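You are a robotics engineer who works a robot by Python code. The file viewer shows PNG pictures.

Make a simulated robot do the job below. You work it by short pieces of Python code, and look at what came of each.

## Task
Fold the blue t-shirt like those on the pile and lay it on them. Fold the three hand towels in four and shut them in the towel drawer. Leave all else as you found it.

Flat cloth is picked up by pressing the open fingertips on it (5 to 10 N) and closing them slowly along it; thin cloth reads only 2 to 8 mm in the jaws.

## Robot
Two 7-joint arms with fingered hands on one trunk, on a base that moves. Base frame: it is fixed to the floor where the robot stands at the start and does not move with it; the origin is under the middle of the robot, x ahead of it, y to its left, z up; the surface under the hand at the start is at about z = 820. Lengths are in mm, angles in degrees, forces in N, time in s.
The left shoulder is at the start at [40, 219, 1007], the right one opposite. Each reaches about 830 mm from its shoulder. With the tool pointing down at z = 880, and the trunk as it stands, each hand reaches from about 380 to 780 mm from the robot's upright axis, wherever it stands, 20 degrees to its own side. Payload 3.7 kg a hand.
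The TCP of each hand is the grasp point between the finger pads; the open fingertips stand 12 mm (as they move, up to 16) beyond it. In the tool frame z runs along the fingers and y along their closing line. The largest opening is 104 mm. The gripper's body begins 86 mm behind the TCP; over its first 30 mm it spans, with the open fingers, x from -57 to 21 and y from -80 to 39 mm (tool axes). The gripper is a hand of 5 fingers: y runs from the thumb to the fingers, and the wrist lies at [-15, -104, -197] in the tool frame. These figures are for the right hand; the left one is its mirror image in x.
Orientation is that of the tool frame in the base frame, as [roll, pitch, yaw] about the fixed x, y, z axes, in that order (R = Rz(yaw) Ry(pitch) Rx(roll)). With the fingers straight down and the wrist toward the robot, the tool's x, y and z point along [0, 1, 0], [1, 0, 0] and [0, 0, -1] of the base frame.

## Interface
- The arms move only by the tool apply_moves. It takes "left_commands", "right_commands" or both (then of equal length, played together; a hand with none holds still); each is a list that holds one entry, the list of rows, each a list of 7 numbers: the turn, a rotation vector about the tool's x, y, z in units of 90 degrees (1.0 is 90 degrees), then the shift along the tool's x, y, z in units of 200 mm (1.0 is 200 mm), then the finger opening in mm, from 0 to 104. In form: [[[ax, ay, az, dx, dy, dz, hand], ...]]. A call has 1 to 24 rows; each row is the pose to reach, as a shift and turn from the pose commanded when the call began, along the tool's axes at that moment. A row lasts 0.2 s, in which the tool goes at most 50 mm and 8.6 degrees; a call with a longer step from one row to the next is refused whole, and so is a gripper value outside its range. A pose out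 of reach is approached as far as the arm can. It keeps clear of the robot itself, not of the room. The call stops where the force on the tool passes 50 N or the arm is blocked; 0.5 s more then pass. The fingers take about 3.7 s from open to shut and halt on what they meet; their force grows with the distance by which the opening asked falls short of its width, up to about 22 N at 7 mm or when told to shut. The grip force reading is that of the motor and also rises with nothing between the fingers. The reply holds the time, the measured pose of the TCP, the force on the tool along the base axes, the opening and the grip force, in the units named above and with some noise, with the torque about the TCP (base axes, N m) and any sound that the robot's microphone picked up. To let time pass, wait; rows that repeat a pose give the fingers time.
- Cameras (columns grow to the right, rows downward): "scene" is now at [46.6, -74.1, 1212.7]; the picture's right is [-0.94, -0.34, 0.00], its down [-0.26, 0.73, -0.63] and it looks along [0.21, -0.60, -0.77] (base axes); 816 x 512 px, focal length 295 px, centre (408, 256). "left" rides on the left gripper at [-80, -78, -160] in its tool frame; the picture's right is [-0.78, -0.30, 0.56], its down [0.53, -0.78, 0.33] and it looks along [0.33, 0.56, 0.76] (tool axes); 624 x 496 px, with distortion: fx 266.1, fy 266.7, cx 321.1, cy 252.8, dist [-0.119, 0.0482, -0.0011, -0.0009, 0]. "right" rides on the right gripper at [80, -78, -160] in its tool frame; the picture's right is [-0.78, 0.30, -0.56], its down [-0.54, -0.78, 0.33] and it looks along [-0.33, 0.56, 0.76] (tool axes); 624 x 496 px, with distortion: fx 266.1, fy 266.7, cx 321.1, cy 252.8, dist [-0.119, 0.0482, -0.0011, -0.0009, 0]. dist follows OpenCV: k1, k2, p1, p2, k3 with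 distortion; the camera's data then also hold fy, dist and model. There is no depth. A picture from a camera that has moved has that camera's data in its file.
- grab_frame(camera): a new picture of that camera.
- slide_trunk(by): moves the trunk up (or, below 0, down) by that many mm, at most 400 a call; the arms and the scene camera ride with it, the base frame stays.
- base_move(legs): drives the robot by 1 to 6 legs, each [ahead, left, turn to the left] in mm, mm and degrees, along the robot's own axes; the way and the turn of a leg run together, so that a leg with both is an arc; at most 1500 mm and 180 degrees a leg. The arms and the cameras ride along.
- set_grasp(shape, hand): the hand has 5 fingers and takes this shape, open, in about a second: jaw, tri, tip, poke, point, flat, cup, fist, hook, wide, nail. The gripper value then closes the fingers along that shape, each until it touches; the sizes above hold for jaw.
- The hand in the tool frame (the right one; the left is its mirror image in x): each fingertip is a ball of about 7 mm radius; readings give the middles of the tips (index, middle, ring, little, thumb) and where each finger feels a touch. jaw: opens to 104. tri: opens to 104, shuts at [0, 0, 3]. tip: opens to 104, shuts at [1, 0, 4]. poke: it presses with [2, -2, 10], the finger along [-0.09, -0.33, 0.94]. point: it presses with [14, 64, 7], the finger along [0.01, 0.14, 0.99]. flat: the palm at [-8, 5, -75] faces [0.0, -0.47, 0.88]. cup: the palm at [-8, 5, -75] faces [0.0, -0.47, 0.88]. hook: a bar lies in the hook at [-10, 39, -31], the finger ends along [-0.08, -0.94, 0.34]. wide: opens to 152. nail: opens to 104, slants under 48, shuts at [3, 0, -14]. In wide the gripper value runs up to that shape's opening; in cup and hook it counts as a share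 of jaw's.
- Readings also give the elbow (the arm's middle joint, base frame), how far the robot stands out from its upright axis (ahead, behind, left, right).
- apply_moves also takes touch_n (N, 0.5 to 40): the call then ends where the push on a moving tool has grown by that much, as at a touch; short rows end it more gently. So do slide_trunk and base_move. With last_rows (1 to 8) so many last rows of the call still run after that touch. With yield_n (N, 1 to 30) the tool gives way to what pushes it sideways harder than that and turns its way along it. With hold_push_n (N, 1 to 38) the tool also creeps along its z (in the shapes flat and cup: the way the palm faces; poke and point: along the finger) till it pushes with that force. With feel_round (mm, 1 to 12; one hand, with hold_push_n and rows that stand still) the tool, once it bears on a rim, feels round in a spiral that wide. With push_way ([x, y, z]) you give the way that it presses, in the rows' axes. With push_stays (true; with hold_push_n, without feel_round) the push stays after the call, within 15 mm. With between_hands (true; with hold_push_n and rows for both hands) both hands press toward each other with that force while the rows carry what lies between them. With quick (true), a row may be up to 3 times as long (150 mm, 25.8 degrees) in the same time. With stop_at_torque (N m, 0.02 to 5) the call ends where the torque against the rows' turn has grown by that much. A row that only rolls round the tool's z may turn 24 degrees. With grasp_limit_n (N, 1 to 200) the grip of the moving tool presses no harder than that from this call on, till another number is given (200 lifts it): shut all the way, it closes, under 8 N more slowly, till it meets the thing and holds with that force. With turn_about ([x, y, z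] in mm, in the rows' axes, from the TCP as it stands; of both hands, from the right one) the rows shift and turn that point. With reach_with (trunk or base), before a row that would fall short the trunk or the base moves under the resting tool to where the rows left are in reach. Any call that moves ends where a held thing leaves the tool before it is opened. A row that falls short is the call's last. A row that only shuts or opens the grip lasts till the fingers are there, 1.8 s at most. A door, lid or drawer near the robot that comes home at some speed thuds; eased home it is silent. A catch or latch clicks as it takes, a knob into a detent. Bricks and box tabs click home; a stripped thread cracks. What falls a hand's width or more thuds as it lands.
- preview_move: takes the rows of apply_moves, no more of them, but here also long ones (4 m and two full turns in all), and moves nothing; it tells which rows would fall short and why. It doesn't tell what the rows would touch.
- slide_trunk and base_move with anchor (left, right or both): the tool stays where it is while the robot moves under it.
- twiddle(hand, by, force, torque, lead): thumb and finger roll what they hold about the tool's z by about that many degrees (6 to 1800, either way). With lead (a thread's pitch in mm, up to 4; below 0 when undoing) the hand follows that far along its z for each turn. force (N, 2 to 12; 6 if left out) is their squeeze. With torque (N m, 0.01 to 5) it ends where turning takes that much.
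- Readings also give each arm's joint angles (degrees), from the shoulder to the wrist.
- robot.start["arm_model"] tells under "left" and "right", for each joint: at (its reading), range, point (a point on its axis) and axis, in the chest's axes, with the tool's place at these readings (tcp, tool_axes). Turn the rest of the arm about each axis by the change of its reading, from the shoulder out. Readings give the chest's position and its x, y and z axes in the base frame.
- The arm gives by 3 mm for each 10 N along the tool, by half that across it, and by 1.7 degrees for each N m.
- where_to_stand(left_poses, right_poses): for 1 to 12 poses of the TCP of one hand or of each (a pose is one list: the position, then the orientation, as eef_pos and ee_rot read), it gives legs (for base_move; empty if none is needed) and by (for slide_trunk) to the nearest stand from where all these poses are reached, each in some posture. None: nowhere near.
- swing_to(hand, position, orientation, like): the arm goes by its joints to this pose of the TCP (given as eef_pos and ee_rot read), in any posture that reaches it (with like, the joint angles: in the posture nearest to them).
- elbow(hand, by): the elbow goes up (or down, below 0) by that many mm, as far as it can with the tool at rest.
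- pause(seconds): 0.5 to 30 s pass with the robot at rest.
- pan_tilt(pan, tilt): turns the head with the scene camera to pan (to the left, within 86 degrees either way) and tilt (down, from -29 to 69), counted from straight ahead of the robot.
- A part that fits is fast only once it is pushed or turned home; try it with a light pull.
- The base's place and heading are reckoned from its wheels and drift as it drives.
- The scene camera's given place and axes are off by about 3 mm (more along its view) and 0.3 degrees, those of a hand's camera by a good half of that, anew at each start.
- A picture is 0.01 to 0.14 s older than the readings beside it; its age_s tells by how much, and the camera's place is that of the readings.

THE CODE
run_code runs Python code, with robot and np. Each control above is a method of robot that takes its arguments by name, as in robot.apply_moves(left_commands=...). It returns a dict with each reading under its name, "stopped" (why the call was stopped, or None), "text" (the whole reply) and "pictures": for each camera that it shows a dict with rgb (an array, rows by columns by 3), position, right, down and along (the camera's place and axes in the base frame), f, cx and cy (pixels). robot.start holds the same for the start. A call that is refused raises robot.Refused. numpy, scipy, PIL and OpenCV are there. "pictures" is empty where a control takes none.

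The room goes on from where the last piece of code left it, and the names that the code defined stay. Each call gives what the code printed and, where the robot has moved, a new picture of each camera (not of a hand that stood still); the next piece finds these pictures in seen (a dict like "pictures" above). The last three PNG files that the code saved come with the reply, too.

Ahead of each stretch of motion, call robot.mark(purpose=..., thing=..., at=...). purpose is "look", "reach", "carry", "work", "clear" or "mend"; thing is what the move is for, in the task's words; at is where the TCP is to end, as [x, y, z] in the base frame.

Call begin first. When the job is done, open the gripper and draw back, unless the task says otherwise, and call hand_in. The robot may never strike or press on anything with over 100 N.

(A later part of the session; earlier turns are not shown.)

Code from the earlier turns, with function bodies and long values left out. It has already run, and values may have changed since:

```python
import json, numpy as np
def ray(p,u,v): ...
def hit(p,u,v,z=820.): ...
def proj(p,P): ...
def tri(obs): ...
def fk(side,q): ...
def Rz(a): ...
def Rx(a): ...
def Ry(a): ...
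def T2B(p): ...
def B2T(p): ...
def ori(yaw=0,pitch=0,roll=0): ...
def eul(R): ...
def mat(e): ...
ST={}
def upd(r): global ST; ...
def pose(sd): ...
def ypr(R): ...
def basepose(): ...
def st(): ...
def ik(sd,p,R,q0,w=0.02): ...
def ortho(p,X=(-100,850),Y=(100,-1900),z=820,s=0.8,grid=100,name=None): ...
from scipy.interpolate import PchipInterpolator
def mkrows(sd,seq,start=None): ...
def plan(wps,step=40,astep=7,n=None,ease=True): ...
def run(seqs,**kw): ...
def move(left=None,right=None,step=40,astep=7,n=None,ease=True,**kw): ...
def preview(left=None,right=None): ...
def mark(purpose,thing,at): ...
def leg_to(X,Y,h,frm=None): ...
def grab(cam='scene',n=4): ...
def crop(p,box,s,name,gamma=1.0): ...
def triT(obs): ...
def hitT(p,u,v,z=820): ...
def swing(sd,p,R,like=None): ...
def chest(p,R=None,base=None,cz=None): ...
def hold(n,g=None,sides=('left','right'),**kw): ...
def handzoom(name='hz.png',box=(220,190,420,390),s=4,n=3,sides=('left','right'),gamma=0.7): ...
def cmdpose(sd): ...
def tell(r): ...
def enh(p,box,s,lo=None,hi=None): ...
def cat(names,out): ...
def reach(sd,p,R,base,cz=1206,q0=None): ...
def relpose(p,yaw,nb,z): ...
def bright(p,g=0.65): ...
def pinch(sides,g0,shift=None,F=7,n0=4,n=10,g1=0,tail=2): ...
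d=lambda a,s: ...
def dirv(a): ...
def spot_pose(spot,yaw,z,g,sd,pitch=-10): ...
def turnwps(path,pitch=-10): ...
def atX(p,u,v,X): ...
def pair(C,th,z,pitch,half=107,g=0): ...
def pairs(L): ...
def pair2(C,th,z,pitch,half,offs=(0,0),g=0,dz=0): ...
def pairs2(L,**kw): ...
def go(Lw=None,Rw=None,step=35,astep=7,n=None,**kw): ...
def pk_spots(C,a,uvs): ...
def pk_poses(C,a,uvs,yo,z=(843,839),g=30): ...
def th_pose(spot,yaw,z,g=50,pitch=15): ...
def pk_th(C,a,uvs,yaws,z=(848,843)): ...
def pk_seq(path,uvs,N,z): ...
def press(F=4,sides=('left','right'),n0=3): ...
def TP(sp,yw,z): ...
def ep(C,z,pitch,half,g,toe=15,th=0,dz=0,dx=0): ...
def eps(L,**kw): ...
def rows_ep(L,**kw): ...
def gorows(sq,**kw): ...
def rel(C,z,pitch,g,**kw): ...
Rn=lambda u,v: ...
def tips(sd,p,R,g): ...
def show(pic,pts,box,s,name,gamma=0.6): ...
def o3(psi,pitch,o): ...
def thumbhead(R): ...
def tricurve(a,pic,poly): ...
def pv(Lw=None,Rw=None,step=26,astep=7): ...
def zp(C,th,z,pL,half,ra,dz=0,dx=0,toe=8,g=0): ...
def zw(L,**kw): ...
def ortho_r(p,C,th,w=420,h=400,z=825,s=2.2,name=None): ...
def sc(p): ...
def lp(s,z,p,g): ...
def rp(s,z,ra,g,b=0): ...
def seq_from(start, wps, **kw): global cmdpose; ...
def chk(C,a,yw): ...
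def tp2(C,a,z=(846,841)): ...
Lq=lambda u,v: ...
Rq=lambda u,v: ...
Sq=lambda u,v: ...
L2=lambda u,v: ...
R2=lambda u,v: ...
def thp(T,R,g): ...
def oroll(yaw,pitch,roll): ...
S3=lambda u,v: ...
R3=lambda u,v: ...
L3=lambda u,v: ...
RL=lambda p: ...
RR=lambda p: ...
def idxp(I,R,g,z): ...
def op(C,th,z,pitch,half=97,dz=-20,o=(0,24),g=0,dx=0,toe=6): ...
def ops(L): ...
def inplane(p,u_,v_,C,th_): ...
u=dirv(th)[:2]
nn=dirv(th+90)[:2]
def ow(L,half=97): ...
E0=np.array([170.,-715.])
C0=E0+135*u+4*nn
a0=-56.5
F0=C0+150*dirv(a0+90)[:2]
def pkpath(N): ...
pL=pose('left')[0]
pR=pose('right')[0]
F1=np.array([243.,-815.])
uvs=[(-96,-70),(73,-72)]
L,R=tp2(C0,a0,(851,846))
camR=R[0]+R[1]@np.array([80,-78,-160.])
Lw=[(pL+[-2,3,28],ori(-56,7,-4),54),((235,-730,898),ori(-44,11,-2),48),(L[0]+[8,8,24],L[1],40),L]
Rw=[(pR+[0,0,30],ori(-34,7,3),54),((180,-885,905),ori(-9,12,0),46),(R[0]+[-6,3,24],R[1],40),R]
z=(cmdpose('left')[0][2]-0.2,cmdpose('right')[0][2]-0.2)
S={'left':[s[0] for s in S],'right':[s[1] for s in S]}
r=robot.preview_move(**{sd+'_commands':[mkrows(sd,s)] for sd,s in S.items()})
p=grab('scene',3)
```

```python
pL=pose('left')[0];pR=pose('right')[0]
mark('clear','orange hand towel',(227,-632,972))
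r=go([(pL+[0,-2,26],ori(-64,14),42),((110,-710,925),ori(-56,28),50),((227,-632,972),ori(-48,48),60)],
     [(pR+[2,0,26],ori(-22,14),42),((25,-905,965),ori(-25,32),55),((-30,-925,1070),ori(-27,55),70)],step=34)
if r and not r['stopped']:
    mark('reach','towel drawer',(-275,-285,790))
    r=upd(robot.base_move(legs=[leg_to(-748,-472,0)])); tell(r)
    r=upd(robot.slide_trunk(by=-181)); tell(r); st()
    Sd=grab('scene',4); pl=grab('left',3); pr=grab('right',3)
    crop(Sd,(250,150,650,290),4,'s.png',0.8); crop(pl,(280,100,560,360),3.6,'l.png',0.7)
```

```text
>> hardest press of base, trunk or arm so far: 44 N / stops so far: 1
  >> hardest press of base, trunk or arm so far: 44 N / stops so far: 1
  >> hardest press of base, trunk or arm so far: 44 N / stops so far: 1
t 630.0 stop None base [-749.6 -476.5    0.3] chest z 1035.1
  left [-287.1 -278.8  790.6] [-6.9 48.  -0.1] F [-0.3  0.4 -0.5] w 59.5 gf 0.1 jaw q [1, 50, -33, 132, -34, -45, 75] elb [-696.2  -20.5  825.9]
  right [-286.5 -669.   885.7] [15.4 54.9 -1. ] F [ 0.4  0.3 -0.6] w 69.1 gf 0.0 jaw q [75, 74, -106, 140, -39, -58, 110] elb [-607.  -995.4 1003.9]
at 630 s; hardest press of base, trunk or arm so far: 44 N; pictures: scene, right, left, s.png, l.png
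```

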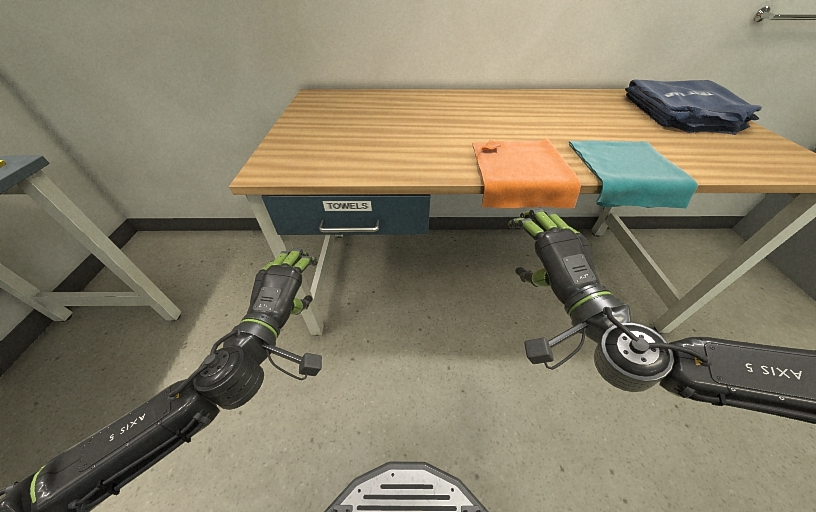

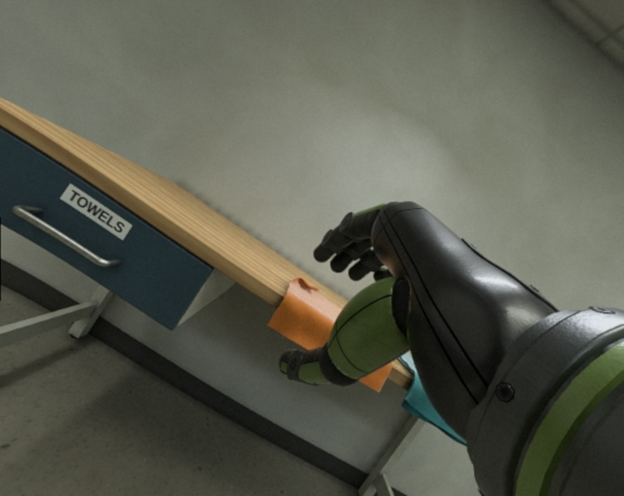

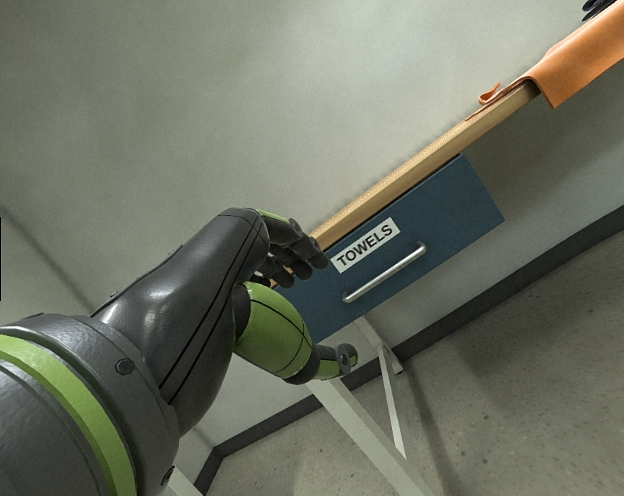

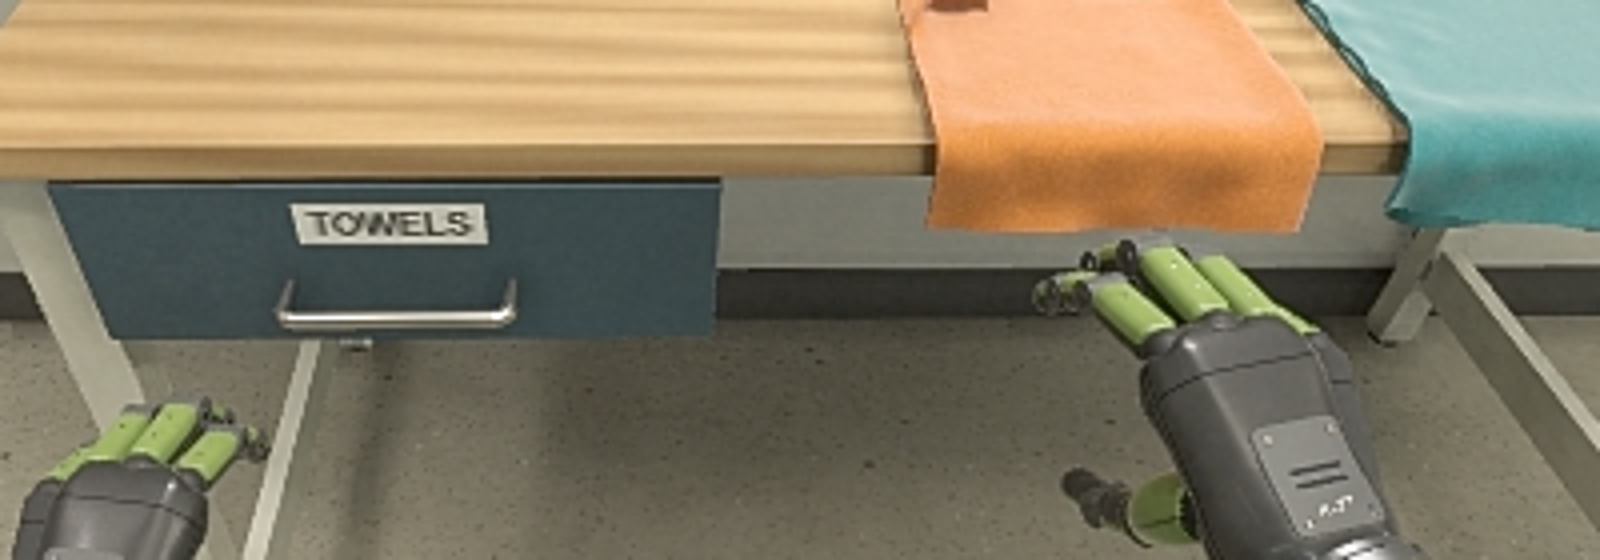

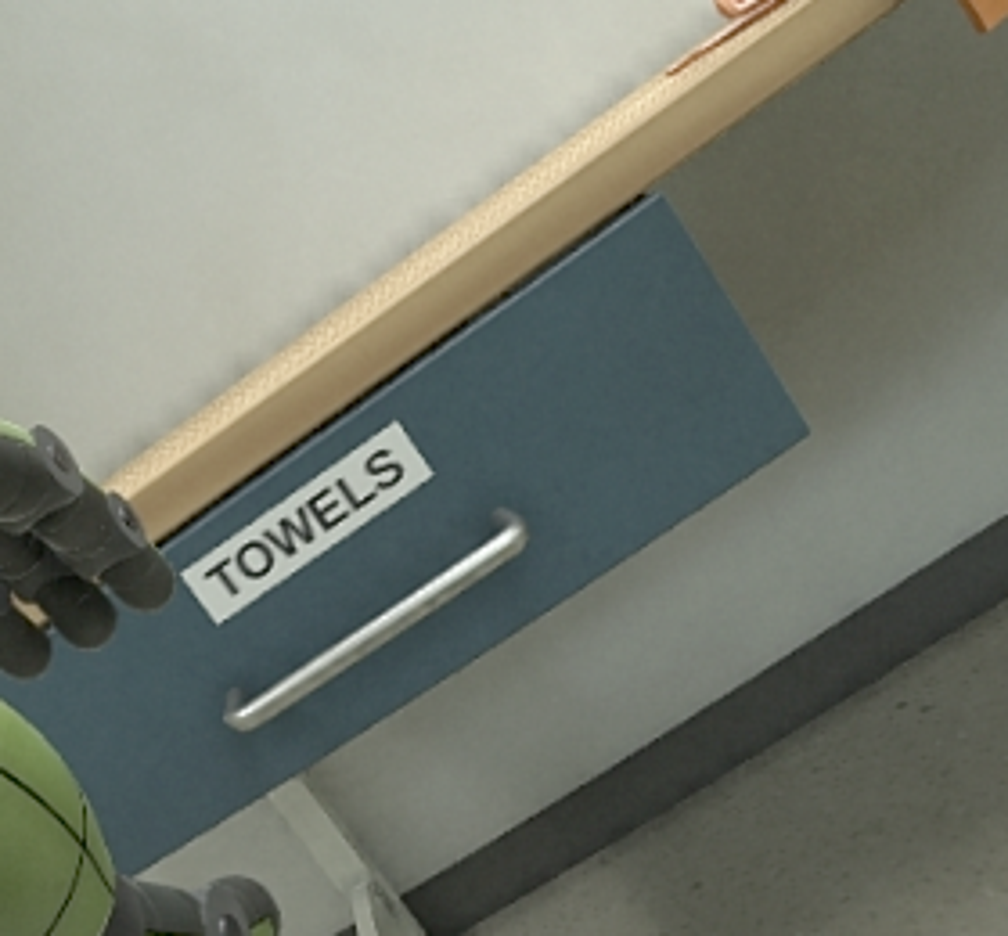

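```python
Lq=lambda u,v:(pl,280+u/3.6-.5,100+v/3.6-.5); Sq=lambda u,v:(Sd,250+u/4-.5,150+v/4-.5)
ltr=triT([Lq(398,422),(pr,131.5,225)]);print('label tr',ltr,triT([Lq(398,422),(pr,131.5,225),Sq(484,205)]))
print('front br',triT([Lq(808,431),(pr,173,329.5)]),'tr',triT([Lq(662,193),(pr,213.5,268.5)]))
bR=triT([Lq(515,535),(pr,105,263.5)]);bL=triT([Lq(238,718),(pr,16,211)]);print(bR,bL)
Hc=(bR[0]+bL[0])/2; print(Hc)
pl0,pr0=pl,pr
mark('reach','towel drawer',(Hc[0]+4,Hc[1],705.5))
r=go([((-165,Hc[1]+8,728),ori(-3,64),56),((-80,Hc[1],706),ori(0,70),48)],None,step=36)
pl=grab('left',4); st()
crop(pl,(200,150,520,420),4,'z.png',0.7)
```

```text
label tr (array([   0.2, -370.7,  773.4]), array([2.6, 2.6])) (array([   7.5, -368.2,  773.1]), array([2.9, 4.4, 3.3]))
front br (array([  13.8, -532.4,  652.3]), array([2.6, 2.6])) tr (array([  13.4, -532.2,  789.5]), array([1.7, 1.7]))
(array([ -26.1, -384.1,  702.5]), array([3.4, 3.4])) (array([ -34.6, -230.4,  701.9]), array([5.7, 5.7]))
[ -30.4 -307.3  702.2]
  >> hardest press of base, trunk or arm so far: 44 N / stops so far: 1
t 632.0 stop None base [-749.6 -476.5    0.3] chest z 1035.1
  left [ -78.6 -307.6  704.8] [-0.  69.8  0. ] F [-0.2  0.5 -0.5] w 48.0 gf 0.1 jaw q [29, 16, -43, 59, -110, -41, 141] elb [-555.5 -182.7  772. ]
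  right [-285.4 -669.6  884.5] [15.5 54.8 -1. ] F [ 0.3  0.3 -0.5] w 69.1 gf 0.0 jaw q [75, 74, -106, 140, -39, -58, 110] elb [-606.9 -995.2 1003. ]
at 632 s; hardest press of base, trunk or arm so far: 44 N; pictures: scene, left, z.png
```

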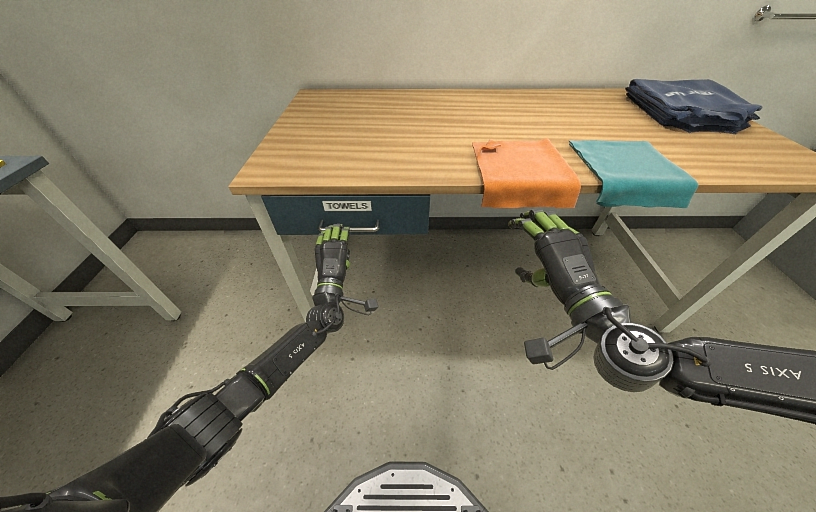

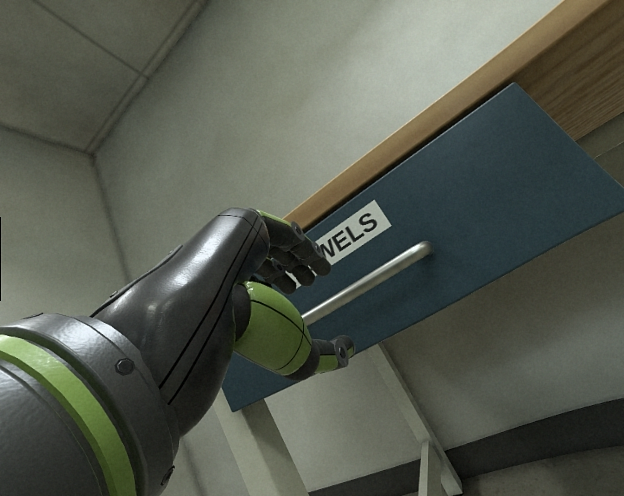

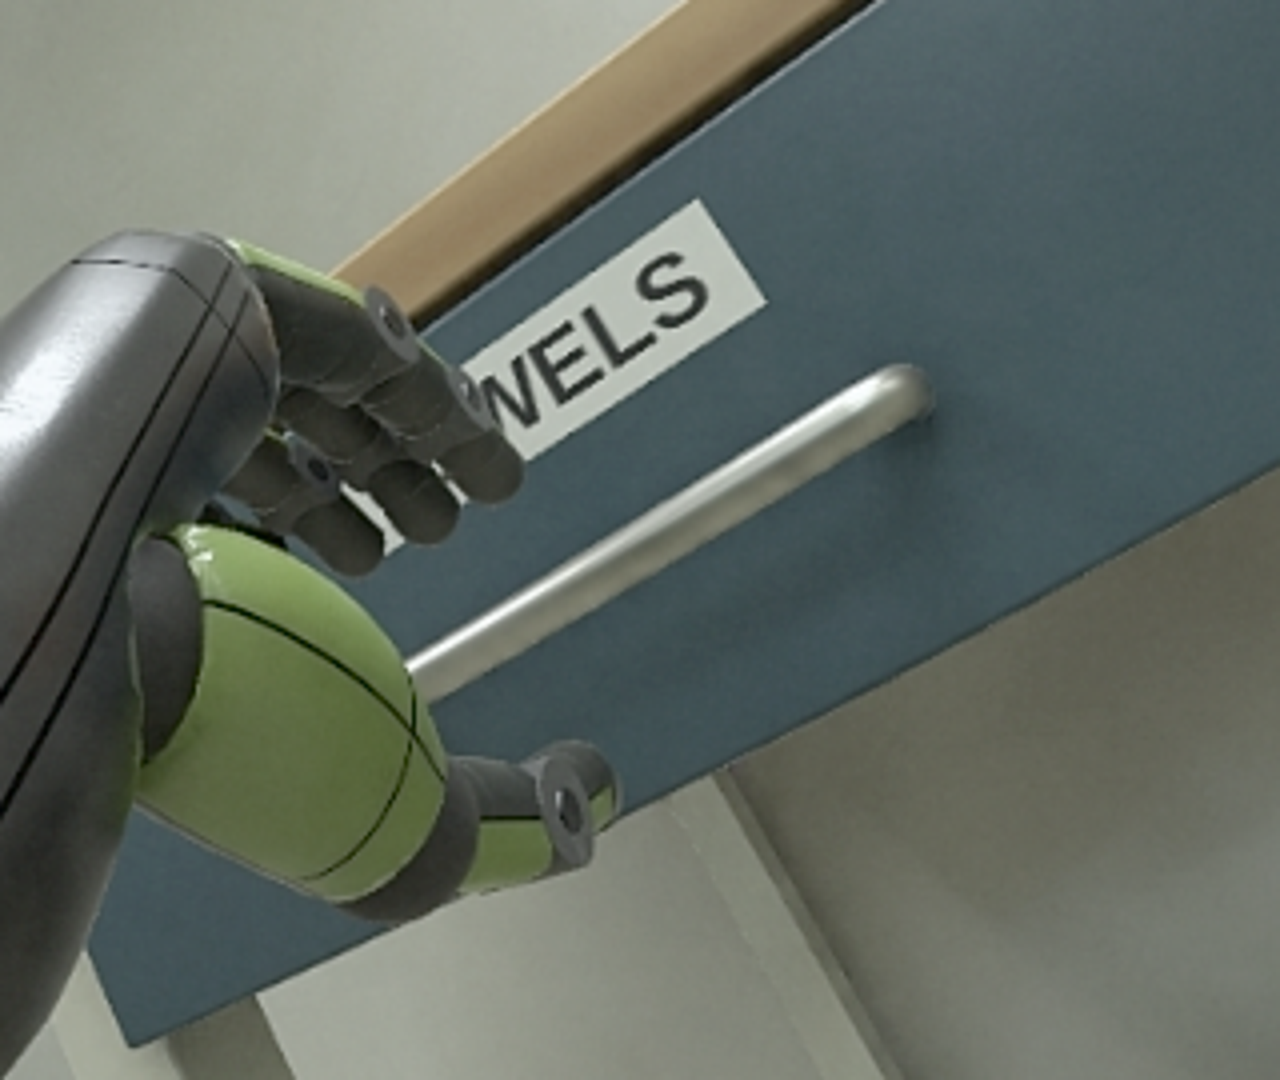

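```python
L1=lambda u,v:(pl,200+u/4-.5,150+v/4-.5); L0=lambda u,v:(pl0,280+u/3.6-.5,100+v/3.6-.5)
print('label tr',triT([L1(698,199),L0(398,422),(pr0,131.5,225)]),triT([L1(698,199),L0(398,422)]),'br',triT([L1(767,302),L0(433,473)]))
for X in (-38,-33,-28,-23): print(X,atX(pl,*L1(440,672)[1:],X),atX(pl,*L1(870,408)[1:],X),atX(pl0,*L0(375,628)[1:],X))
print([j['range'] for j in robot.start['arm_model']['left']['joints']])
pv([((-27,-308,705.5),ori(0,72),38),((-200,-308,705.5),ori(0,72),0),((-365,-308,705.5),ori(0,72),0)],None)
```

```text
label tr (array([  -1.1, -371.2,  773.8]), array([0.6, 2.6, 2.7])) (array([   3.6, -370.8,  775.6]), array([0.6, 0.6])) br (array([   7. , -370.9,  744.8]), array([0.5, 0.5]))
-38 [ -38.  -269.3  704.9] [ -38.  -380.   705.9] [ -38.  -307.3  709.3]
-33 [ -33.  -266.5  705.3] [ -33.  -379.8  706.4] [ -33.  -306.9  707.7]
-28 [ -28.  -263.8  705.8] [ -28.  -379.6  706.8] [ -28.  -306.5  706.2]
-23 [ -23.  -261.   706.2] [ -23.  -379.4  707.2] [ -23.  -306.2  704.7]
Traceback (most recent call last):
  File "code209", line 4, in <module>
    print([j['range'] for j in robot.start['arm_model']['left']['joints']])
                               ~~~~~~~~~~~~~~~~~~~~~~~~~~~~~~~~^^^^^^^^^^
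KeyError: 'joints'
at 632 s; hardest press of base, trunk or arm so far: 44 N; pictures: none, as the robot has not moved
```

```python
am=robot.start['arm_model']['left']; print({k:(v if k=='range' else type(v)) for k,v in am.items()})
pv([((-24,-308,706),ori(0,72),38),((-200,-308,706),ori(0,72),0),((-362,-308,706),ori(0,72),0)],None)
```

```text
{'at': <class 'list'>, 'range': [[-66.0, 170.0], [-23.0, 147.0], [-147.0, 147.0], [2.0, 144.0], [-164.0, 164.0], [-115.0, 115.0], [-172.0, 172.0]], 'point': <class 'list'>, 'axis': <class 'list'>, 'slides': <class 'list'>, 'tcp': <class 'list'>, 'tool_axes': <class 'list'>}
17 every row is in reach
at 632 s; hardest press of base, trunk or arm so far: 44 N; pictures: scene
```

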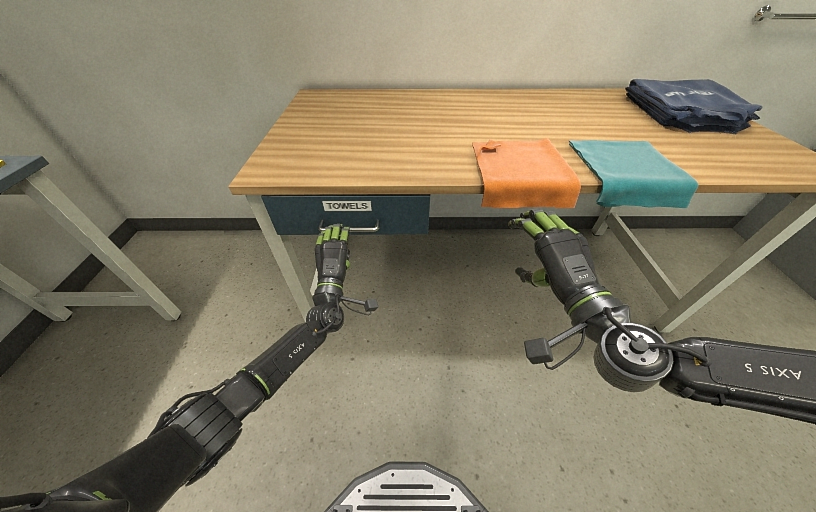

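```python
r=go([((-24.5,-308,706),ori(0,72),36)],None,step=16,touch_n=8)
if r and not r['stopped']:
    r=hold(1,g={'left':[0]},sides=('left',)); print(ST['left_grip_width'],ST['left_force'])
    p0_,R0_=cmdpose('left')
    mark('work','towel drawer',p0_+[-330,0,0])
    r=go([(p0_+[-330,0,0],R0_,0)],None,step=20,yield_n=6); st(); print([l for l in r['text'].split('\n') if 'ound' in l or 'heard' in l])
p=grab('scene',3); crop(p,(150,130,550,430),4,'s.png'); ortho(p,X=(-330,100),Y=(-60,-560),z=684,s=1.8,grid=50,name='o.png')
```

```text
>> hardest press of base, trunk or arm so far: 44 N / stops so far: 1
  >> hardest press of base, trunk or arm so far: 44 N / stops so far: 1
0.0 [2.3, -1.0, -0.7]
  >> hardest press of base, trunk or arm so far: 44 N / stops so far: 1
t 640.9 stop None base [-749.6 -476.5    0.3] chest z 1035.0
  left [-355.4 -310.8  703.4] [ 1.  72.3  0.7] F [ 2.9 -6.1 -2.5] w 0.0 gf 21.7 jaw q [-13, 33, -45, 106, -111, -60, 122] elb [-764.3  -99.8  764.9]
  right [-285.8 -670.   884.2] [15.4 54.8 -0.9] F [ 0.2 -0.  -0.3] w 69.1 gf 0.2 jaw q [75, 74, -106, 140, -40, -58, 110] elb [-606.9 -995.2 1003. ]
[]
at 641 s; hardest press of base, trunk or arm so far: 44 N; pictures: scene, left, s.png, o.png
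```

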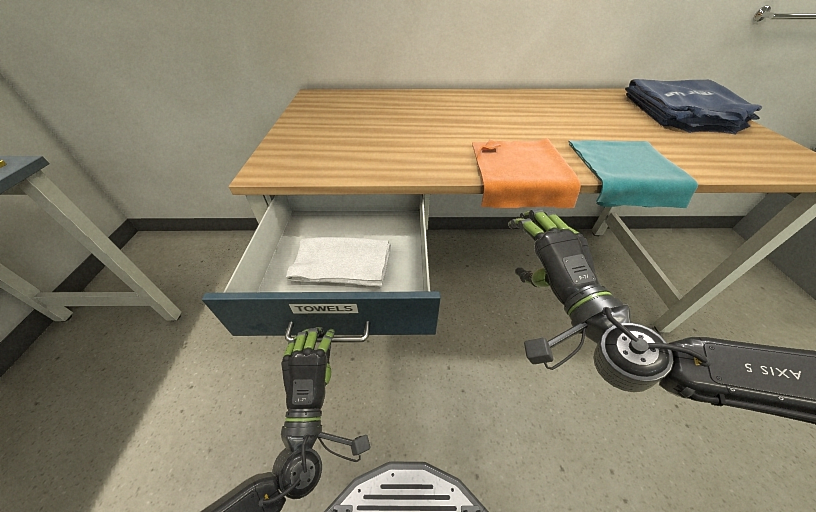

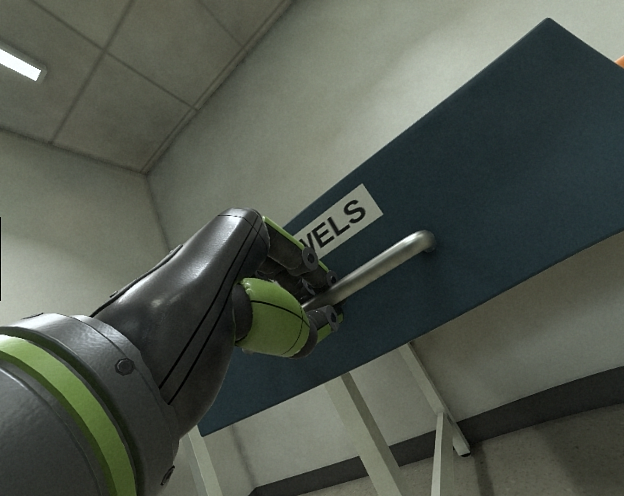

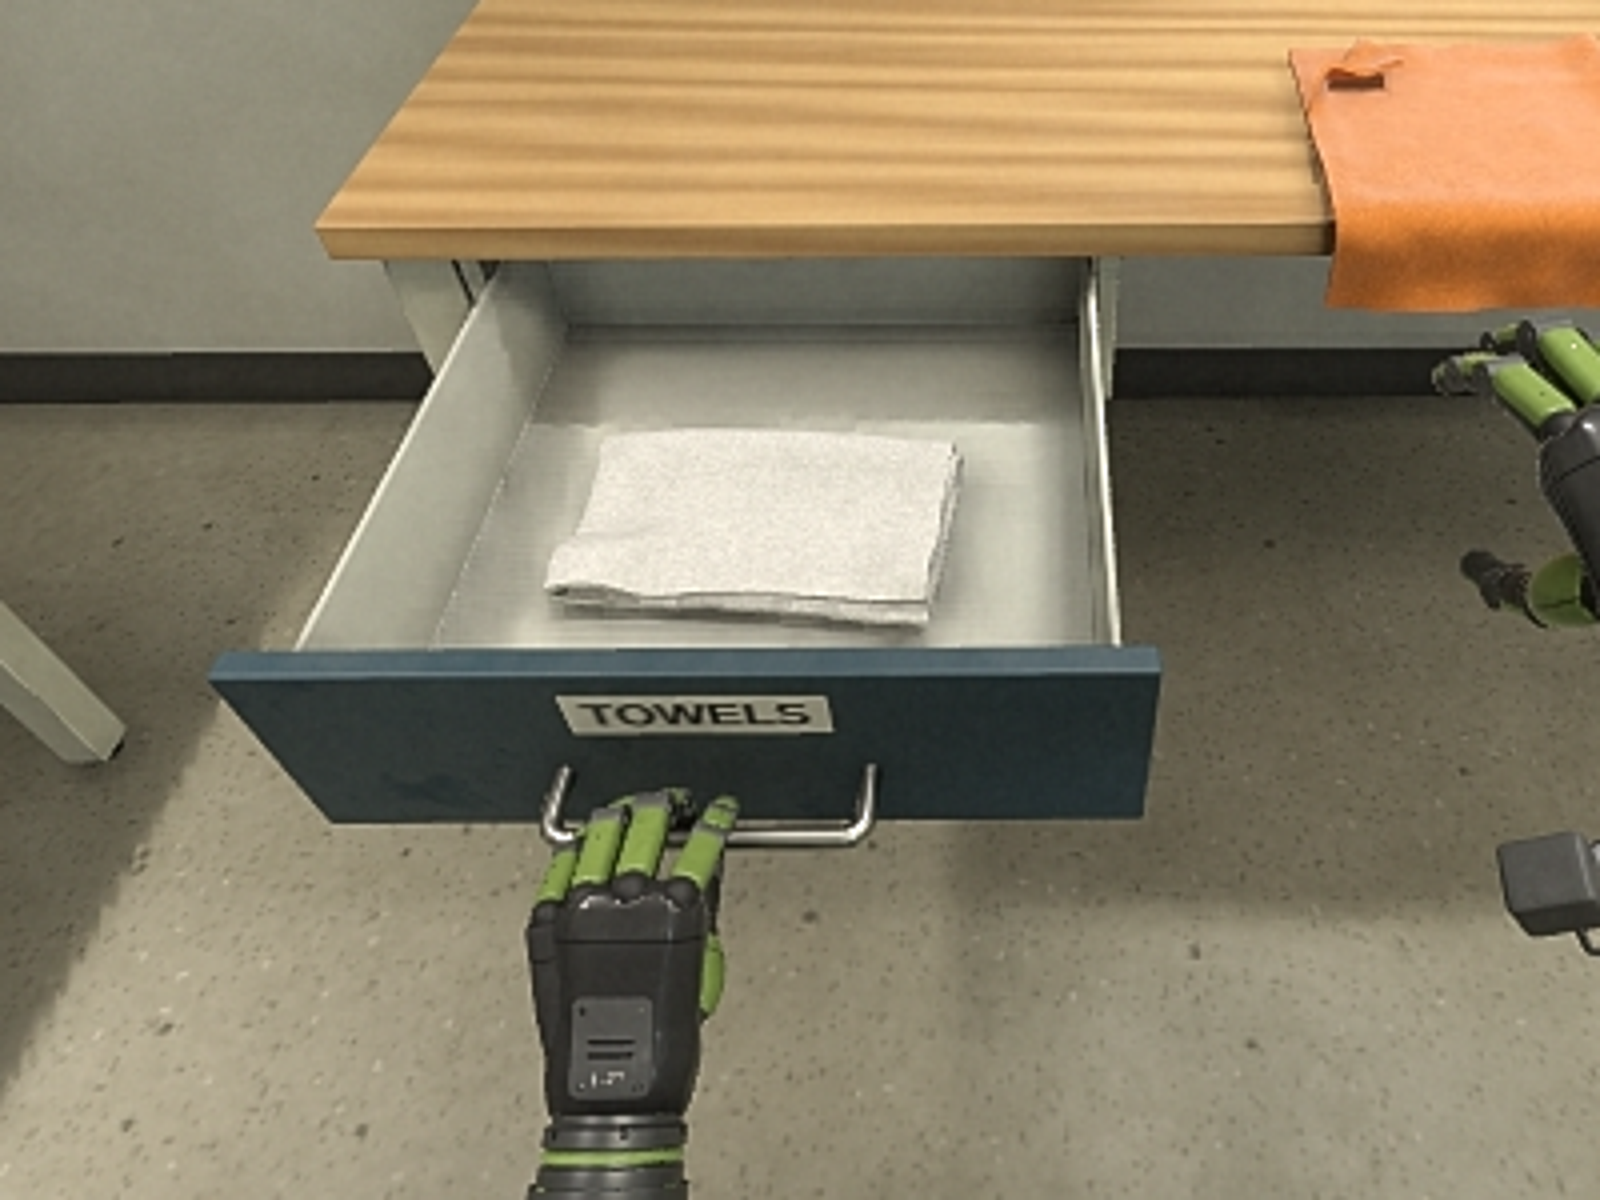

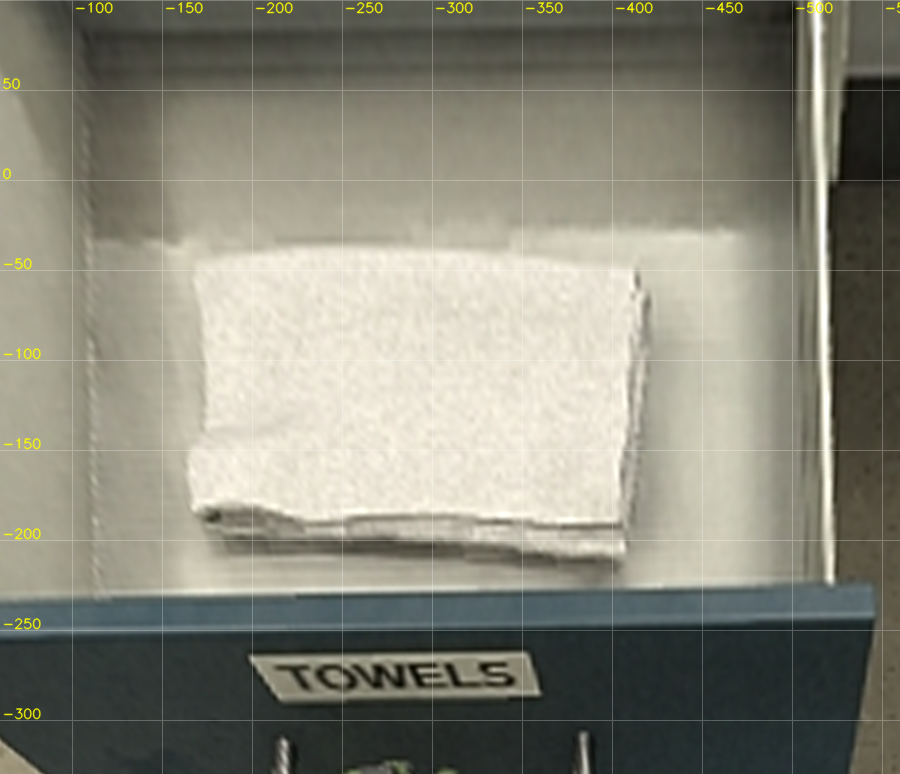

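```python
p0_,R0_=cmdpose('left')
mark('clear','towel drawer',p0_+[-40,0,120])
r=hold(1,g={'left':[36]},sides=('left',))
b=basepose(); L,R=ep((b[0]+440,b[1]),905,80,95,100)
pR=pose('right')[0]
r=go([(p0_+[-32,0,8],R0_,46),((-402,-318,775),ori(-3,72),65),((-380,-350,865),ori(-9,76),85),L],
     [(pR+[-2,2,3],ori(15,57),72),((-295,-650,892),ori(14,63),80),((-303,-615,900),ori(14,72),90),R],step=36)
if r and not r['stopped']:
    mark('reach','teal hand towel',(-135,-1025,905))
    r=upd(robot.base_move(legs=[leg_to(-572,-1118,0)])); tell(r); st()
    p=grab('scene',3); pl=grab('left',3);pr=grab('right',3)
    ortho(p,X=(-150,330),Y=(-880,-1350),s=1.9,grid=50,name='s.png')
    crop(pl,(300,260,624,496),3,'a.png',0.8);crop(pr,(0,260,324,496),3,'b.png',0.7);cat(['a.png','b.png'],'z.png')
```

```text
>> hardest press of base, trunk or arm so far: 44 N / stops so far: 1
  >> hardest press of base, trunk or arm so far: 44 N / stops so far: 1
  >> hardest press of base, trunk or arm so far: 44 N / stops so far: 1
t 650.3 stop None base [ -575.8 -1106.6    -0.5] chest z 1035.1
  left [ -130.7 -1013.8   907.9] [  0.4  79.8 -16. ] F [-0.4  0.5 -0.4] w 97.3 gf 0.0 jaw q [1, 33, -38, 131, -84, -37, 98] elb [-510.3 -727.1  762.1]
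  right [ -133.2 -1207.8   905.1] [-0.3 80.  14. ] F [ 0.7  0.1 -0.5] w 94.2 gf 0.2 jaw q [60, 48, -107, 131, -71, -86, 110] elb [ -346.9 -1551.7   918.2]
at 650 s; hardest press of base, trunk or arm so far: 44 N; pictures: scene, right, left, s.png, z.png
```

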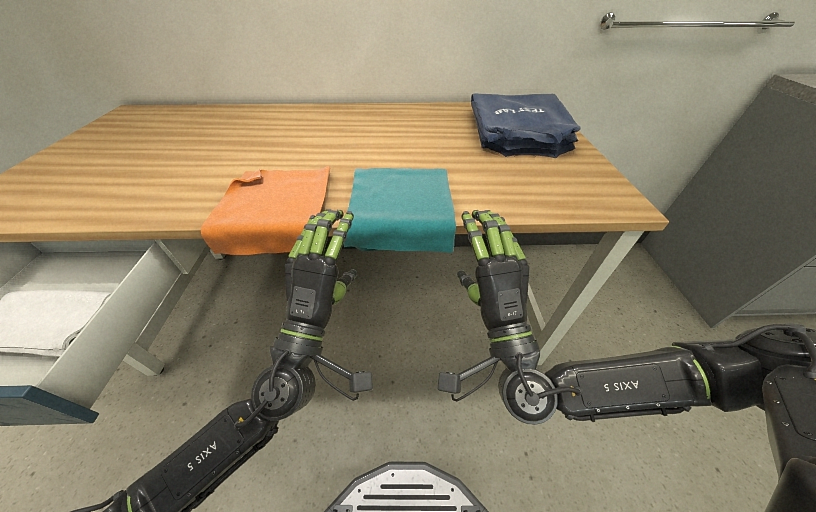

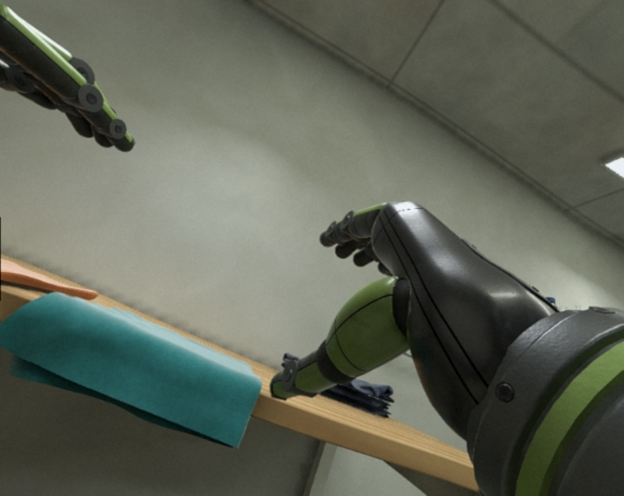

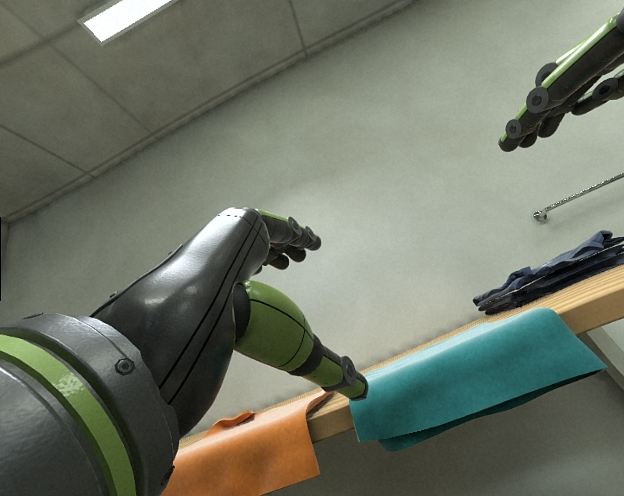

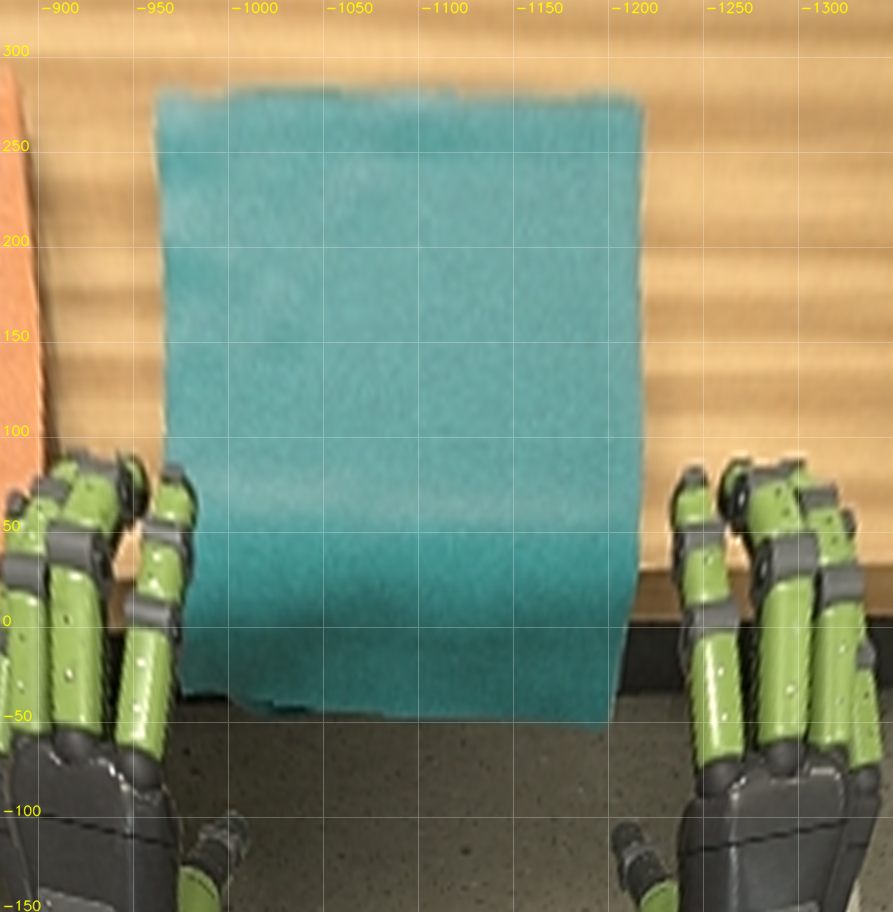

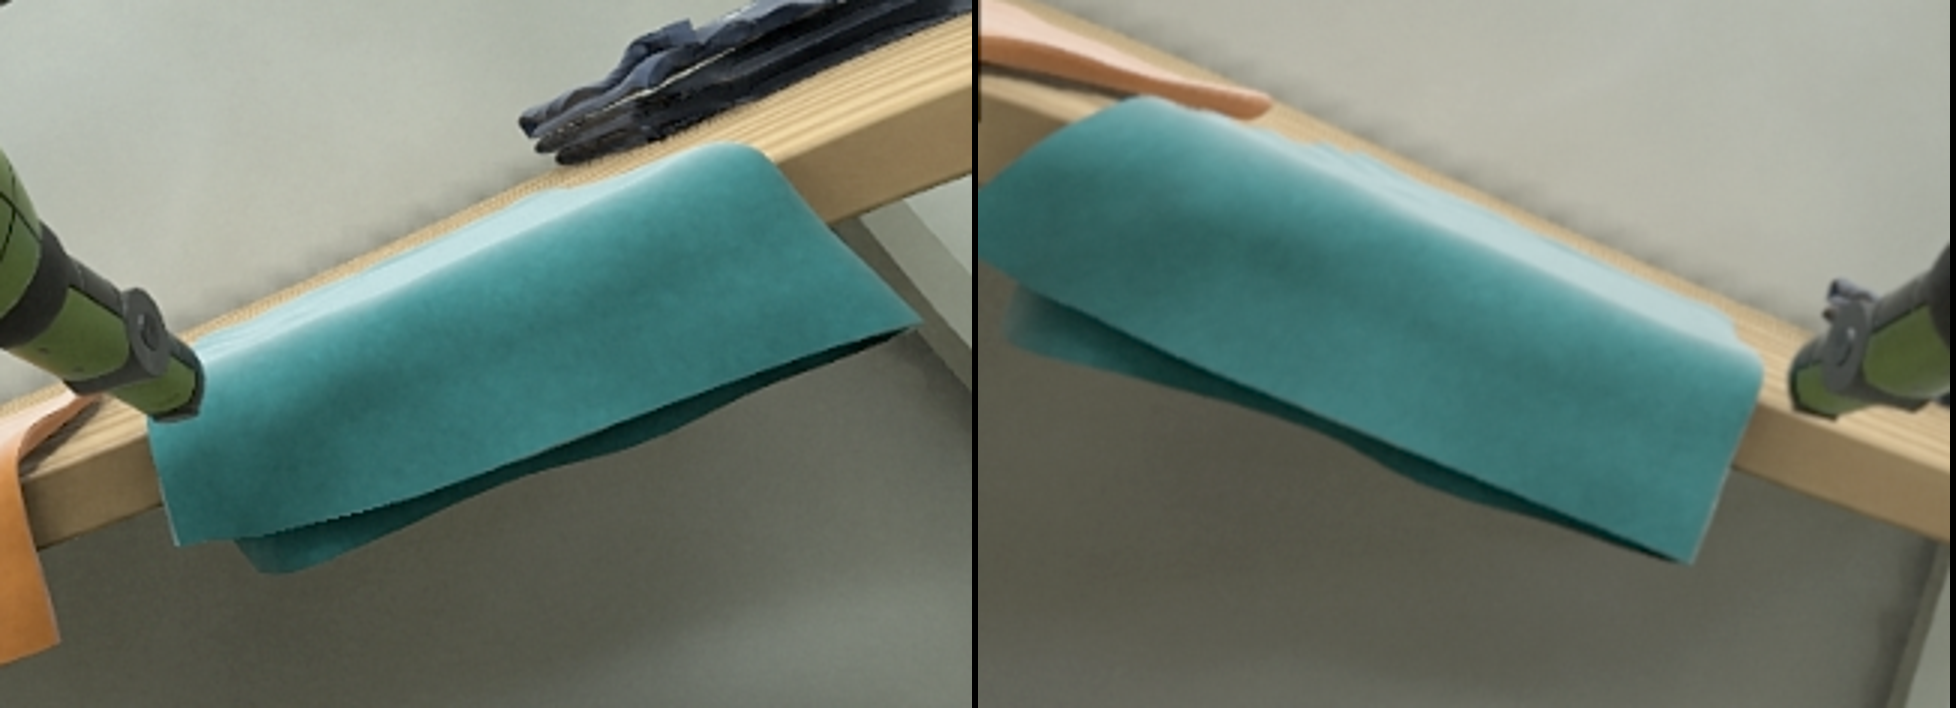

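```python
Lq=lambda u,v:(pl,300+u/3-.5,260+v/3-.5); Rq=lambda u,v:(pr,(u-978)/3-.5,260+v/3-.5)
print('right corner',triT([Lq(920,322),Rq(1692,562)]),triT([Lq(920,322),Rq(1692,562),(p,453,251)]))
print('lower left',triT([Lq(268,572),Rq(1008,345)]))
print('right side @table bottom',triT([Lq(828,225),Rq(1734,465)]),'top',triT([Lq(775,165),Rq(1757,402)]))
print('table edge',hitT(pl,*Lq(900,120)[1:],821),hitT(pl,*Lq(60,470)[1:],821),hitT(pr,*Rq(1900,452)[1:],821),'| bottom',hitT(pl,*Lq(900,203)[1:],796),hitT(pr,*Rq(1900,523)[1:],796),hitT(pl,*Lq(90,532)[1:],796))
for X in (-20,-10,0,10): print(X,atX(pl,*Lq(178,545)[1:],X),atX(pl,*Lq(150,440)[1:],X),atX(pl,*Lq(400,500)[1:],X),atX(pl,*Lq(400,535)[1:],X))
print('scene edge',hitT(p,520,222,821),hitT(p,150,229,821))
```

```text
right corner (array([   -5.7, -1215.4,   770.2]), array([3.3, 3.3])) (array([   -1.6, -1215.1,   769.6]), array([3.4, 4. , 3.2]))
lower left (array([  17.1, -993.9,  759.8]), array([4.8, 4.8]))
right side @table bottom (array([    4.9, -1217.4,   799.9]), array([3.1, 3.1])) top (array([    7.9, -1216.6,   821.9]), array([3.3, 3.3]))
table edge [   29.4 -1272.6   821. ] [  17.1 -931.7  821. ] [    0.9 -1273.1   821. ] | bottom [   35.  -1257.1   796. ] [   13.  -1286.9   796. ] [  21.  -933.9  796. ]
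-20 [ -20.  -975.3  791.6] [ -20.  -978.8  824.7] [  -20.  -1047.9   781.7] [  -20.  -1043.4   772.8]
-10 [ -10.  -972.8  789.2] [ -10.  -976.4  823.4] [  -10.  -1047.8   779. ] [  -10.  -1043.1   769.7]
0 [   0.  -970.3  786.8] [   0.  -974.   822.1] [    0.  -1047.7   776.3] [    0.  -1042.9   766.7]
10 [  10.  -967.8  784.4] [  10.  -971.6  820.8] [   10.  -1047.7   773.5] [   10.  -1042.7   763.7]
scene edge [   40.8 -1362.6   821. ] [  21.5 -542.6  821. ]
at 650 s; hardest press of base, trunk or arm so far: 44 N; pictures: none, as the robot has not moved
```

```python
Yc=-1098;dX=22;hf=89
mark('reach','teal hand towel',(-31+dX,Yc+hf,827))
Lw,Rw=eps([((-105+dX,Yc),830,82,hf,104),((-60+dX,Yc),791,82,hf,104),((-15+dX,Yc),788,82,hf,104),((22+dX,Yc),788,82,hf,104)])
r=go(Lw,Rw,step=26)
if r and not r['stopped']:
    Lw,Rw=eps([((23+dX,Yc),797,82,hf,76),((17+dX,Yc),812,82,hf,62),((0+dX,Yc),818,82,hf,56)])
    r=go(Lw,Rw,n=9)
    handzoom('z.png',(180,170,500,470),3,2)
st()
```

```text
>> hardest press of base, trunk or arm so far: 44 N / stops so far: 1
  >> hardest press of base, trunk or arm so far: 44 N / stops so far: 1
t 656.1 stop None base [ -575.7 -1106.6    -0.5] chest z 1034.3
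  left [   22.1 -1009.6   816.8] [ -1.7  82.  -13. ] F [-0.2  0.2 -0.6] w 55.5 gf 0.1 jaw q [23, 26, -47, 89, -109, -41, 138] elb [-407.9 -763.8  771. ]
  right [   22.7 -1187.3   818.3] [ 0.5 82.  14.6] F [ 0.6 -0.1 -0.6] w 56.1 gf 0.1 jaw q [60, 31, -104, 87, -72, -77, 137] elb [ -296.9 -1475.9   891.7]
at 656 s; hardest press of base, trunk or arm so far: 44 N; pictures: scene, right, left, z.png
```

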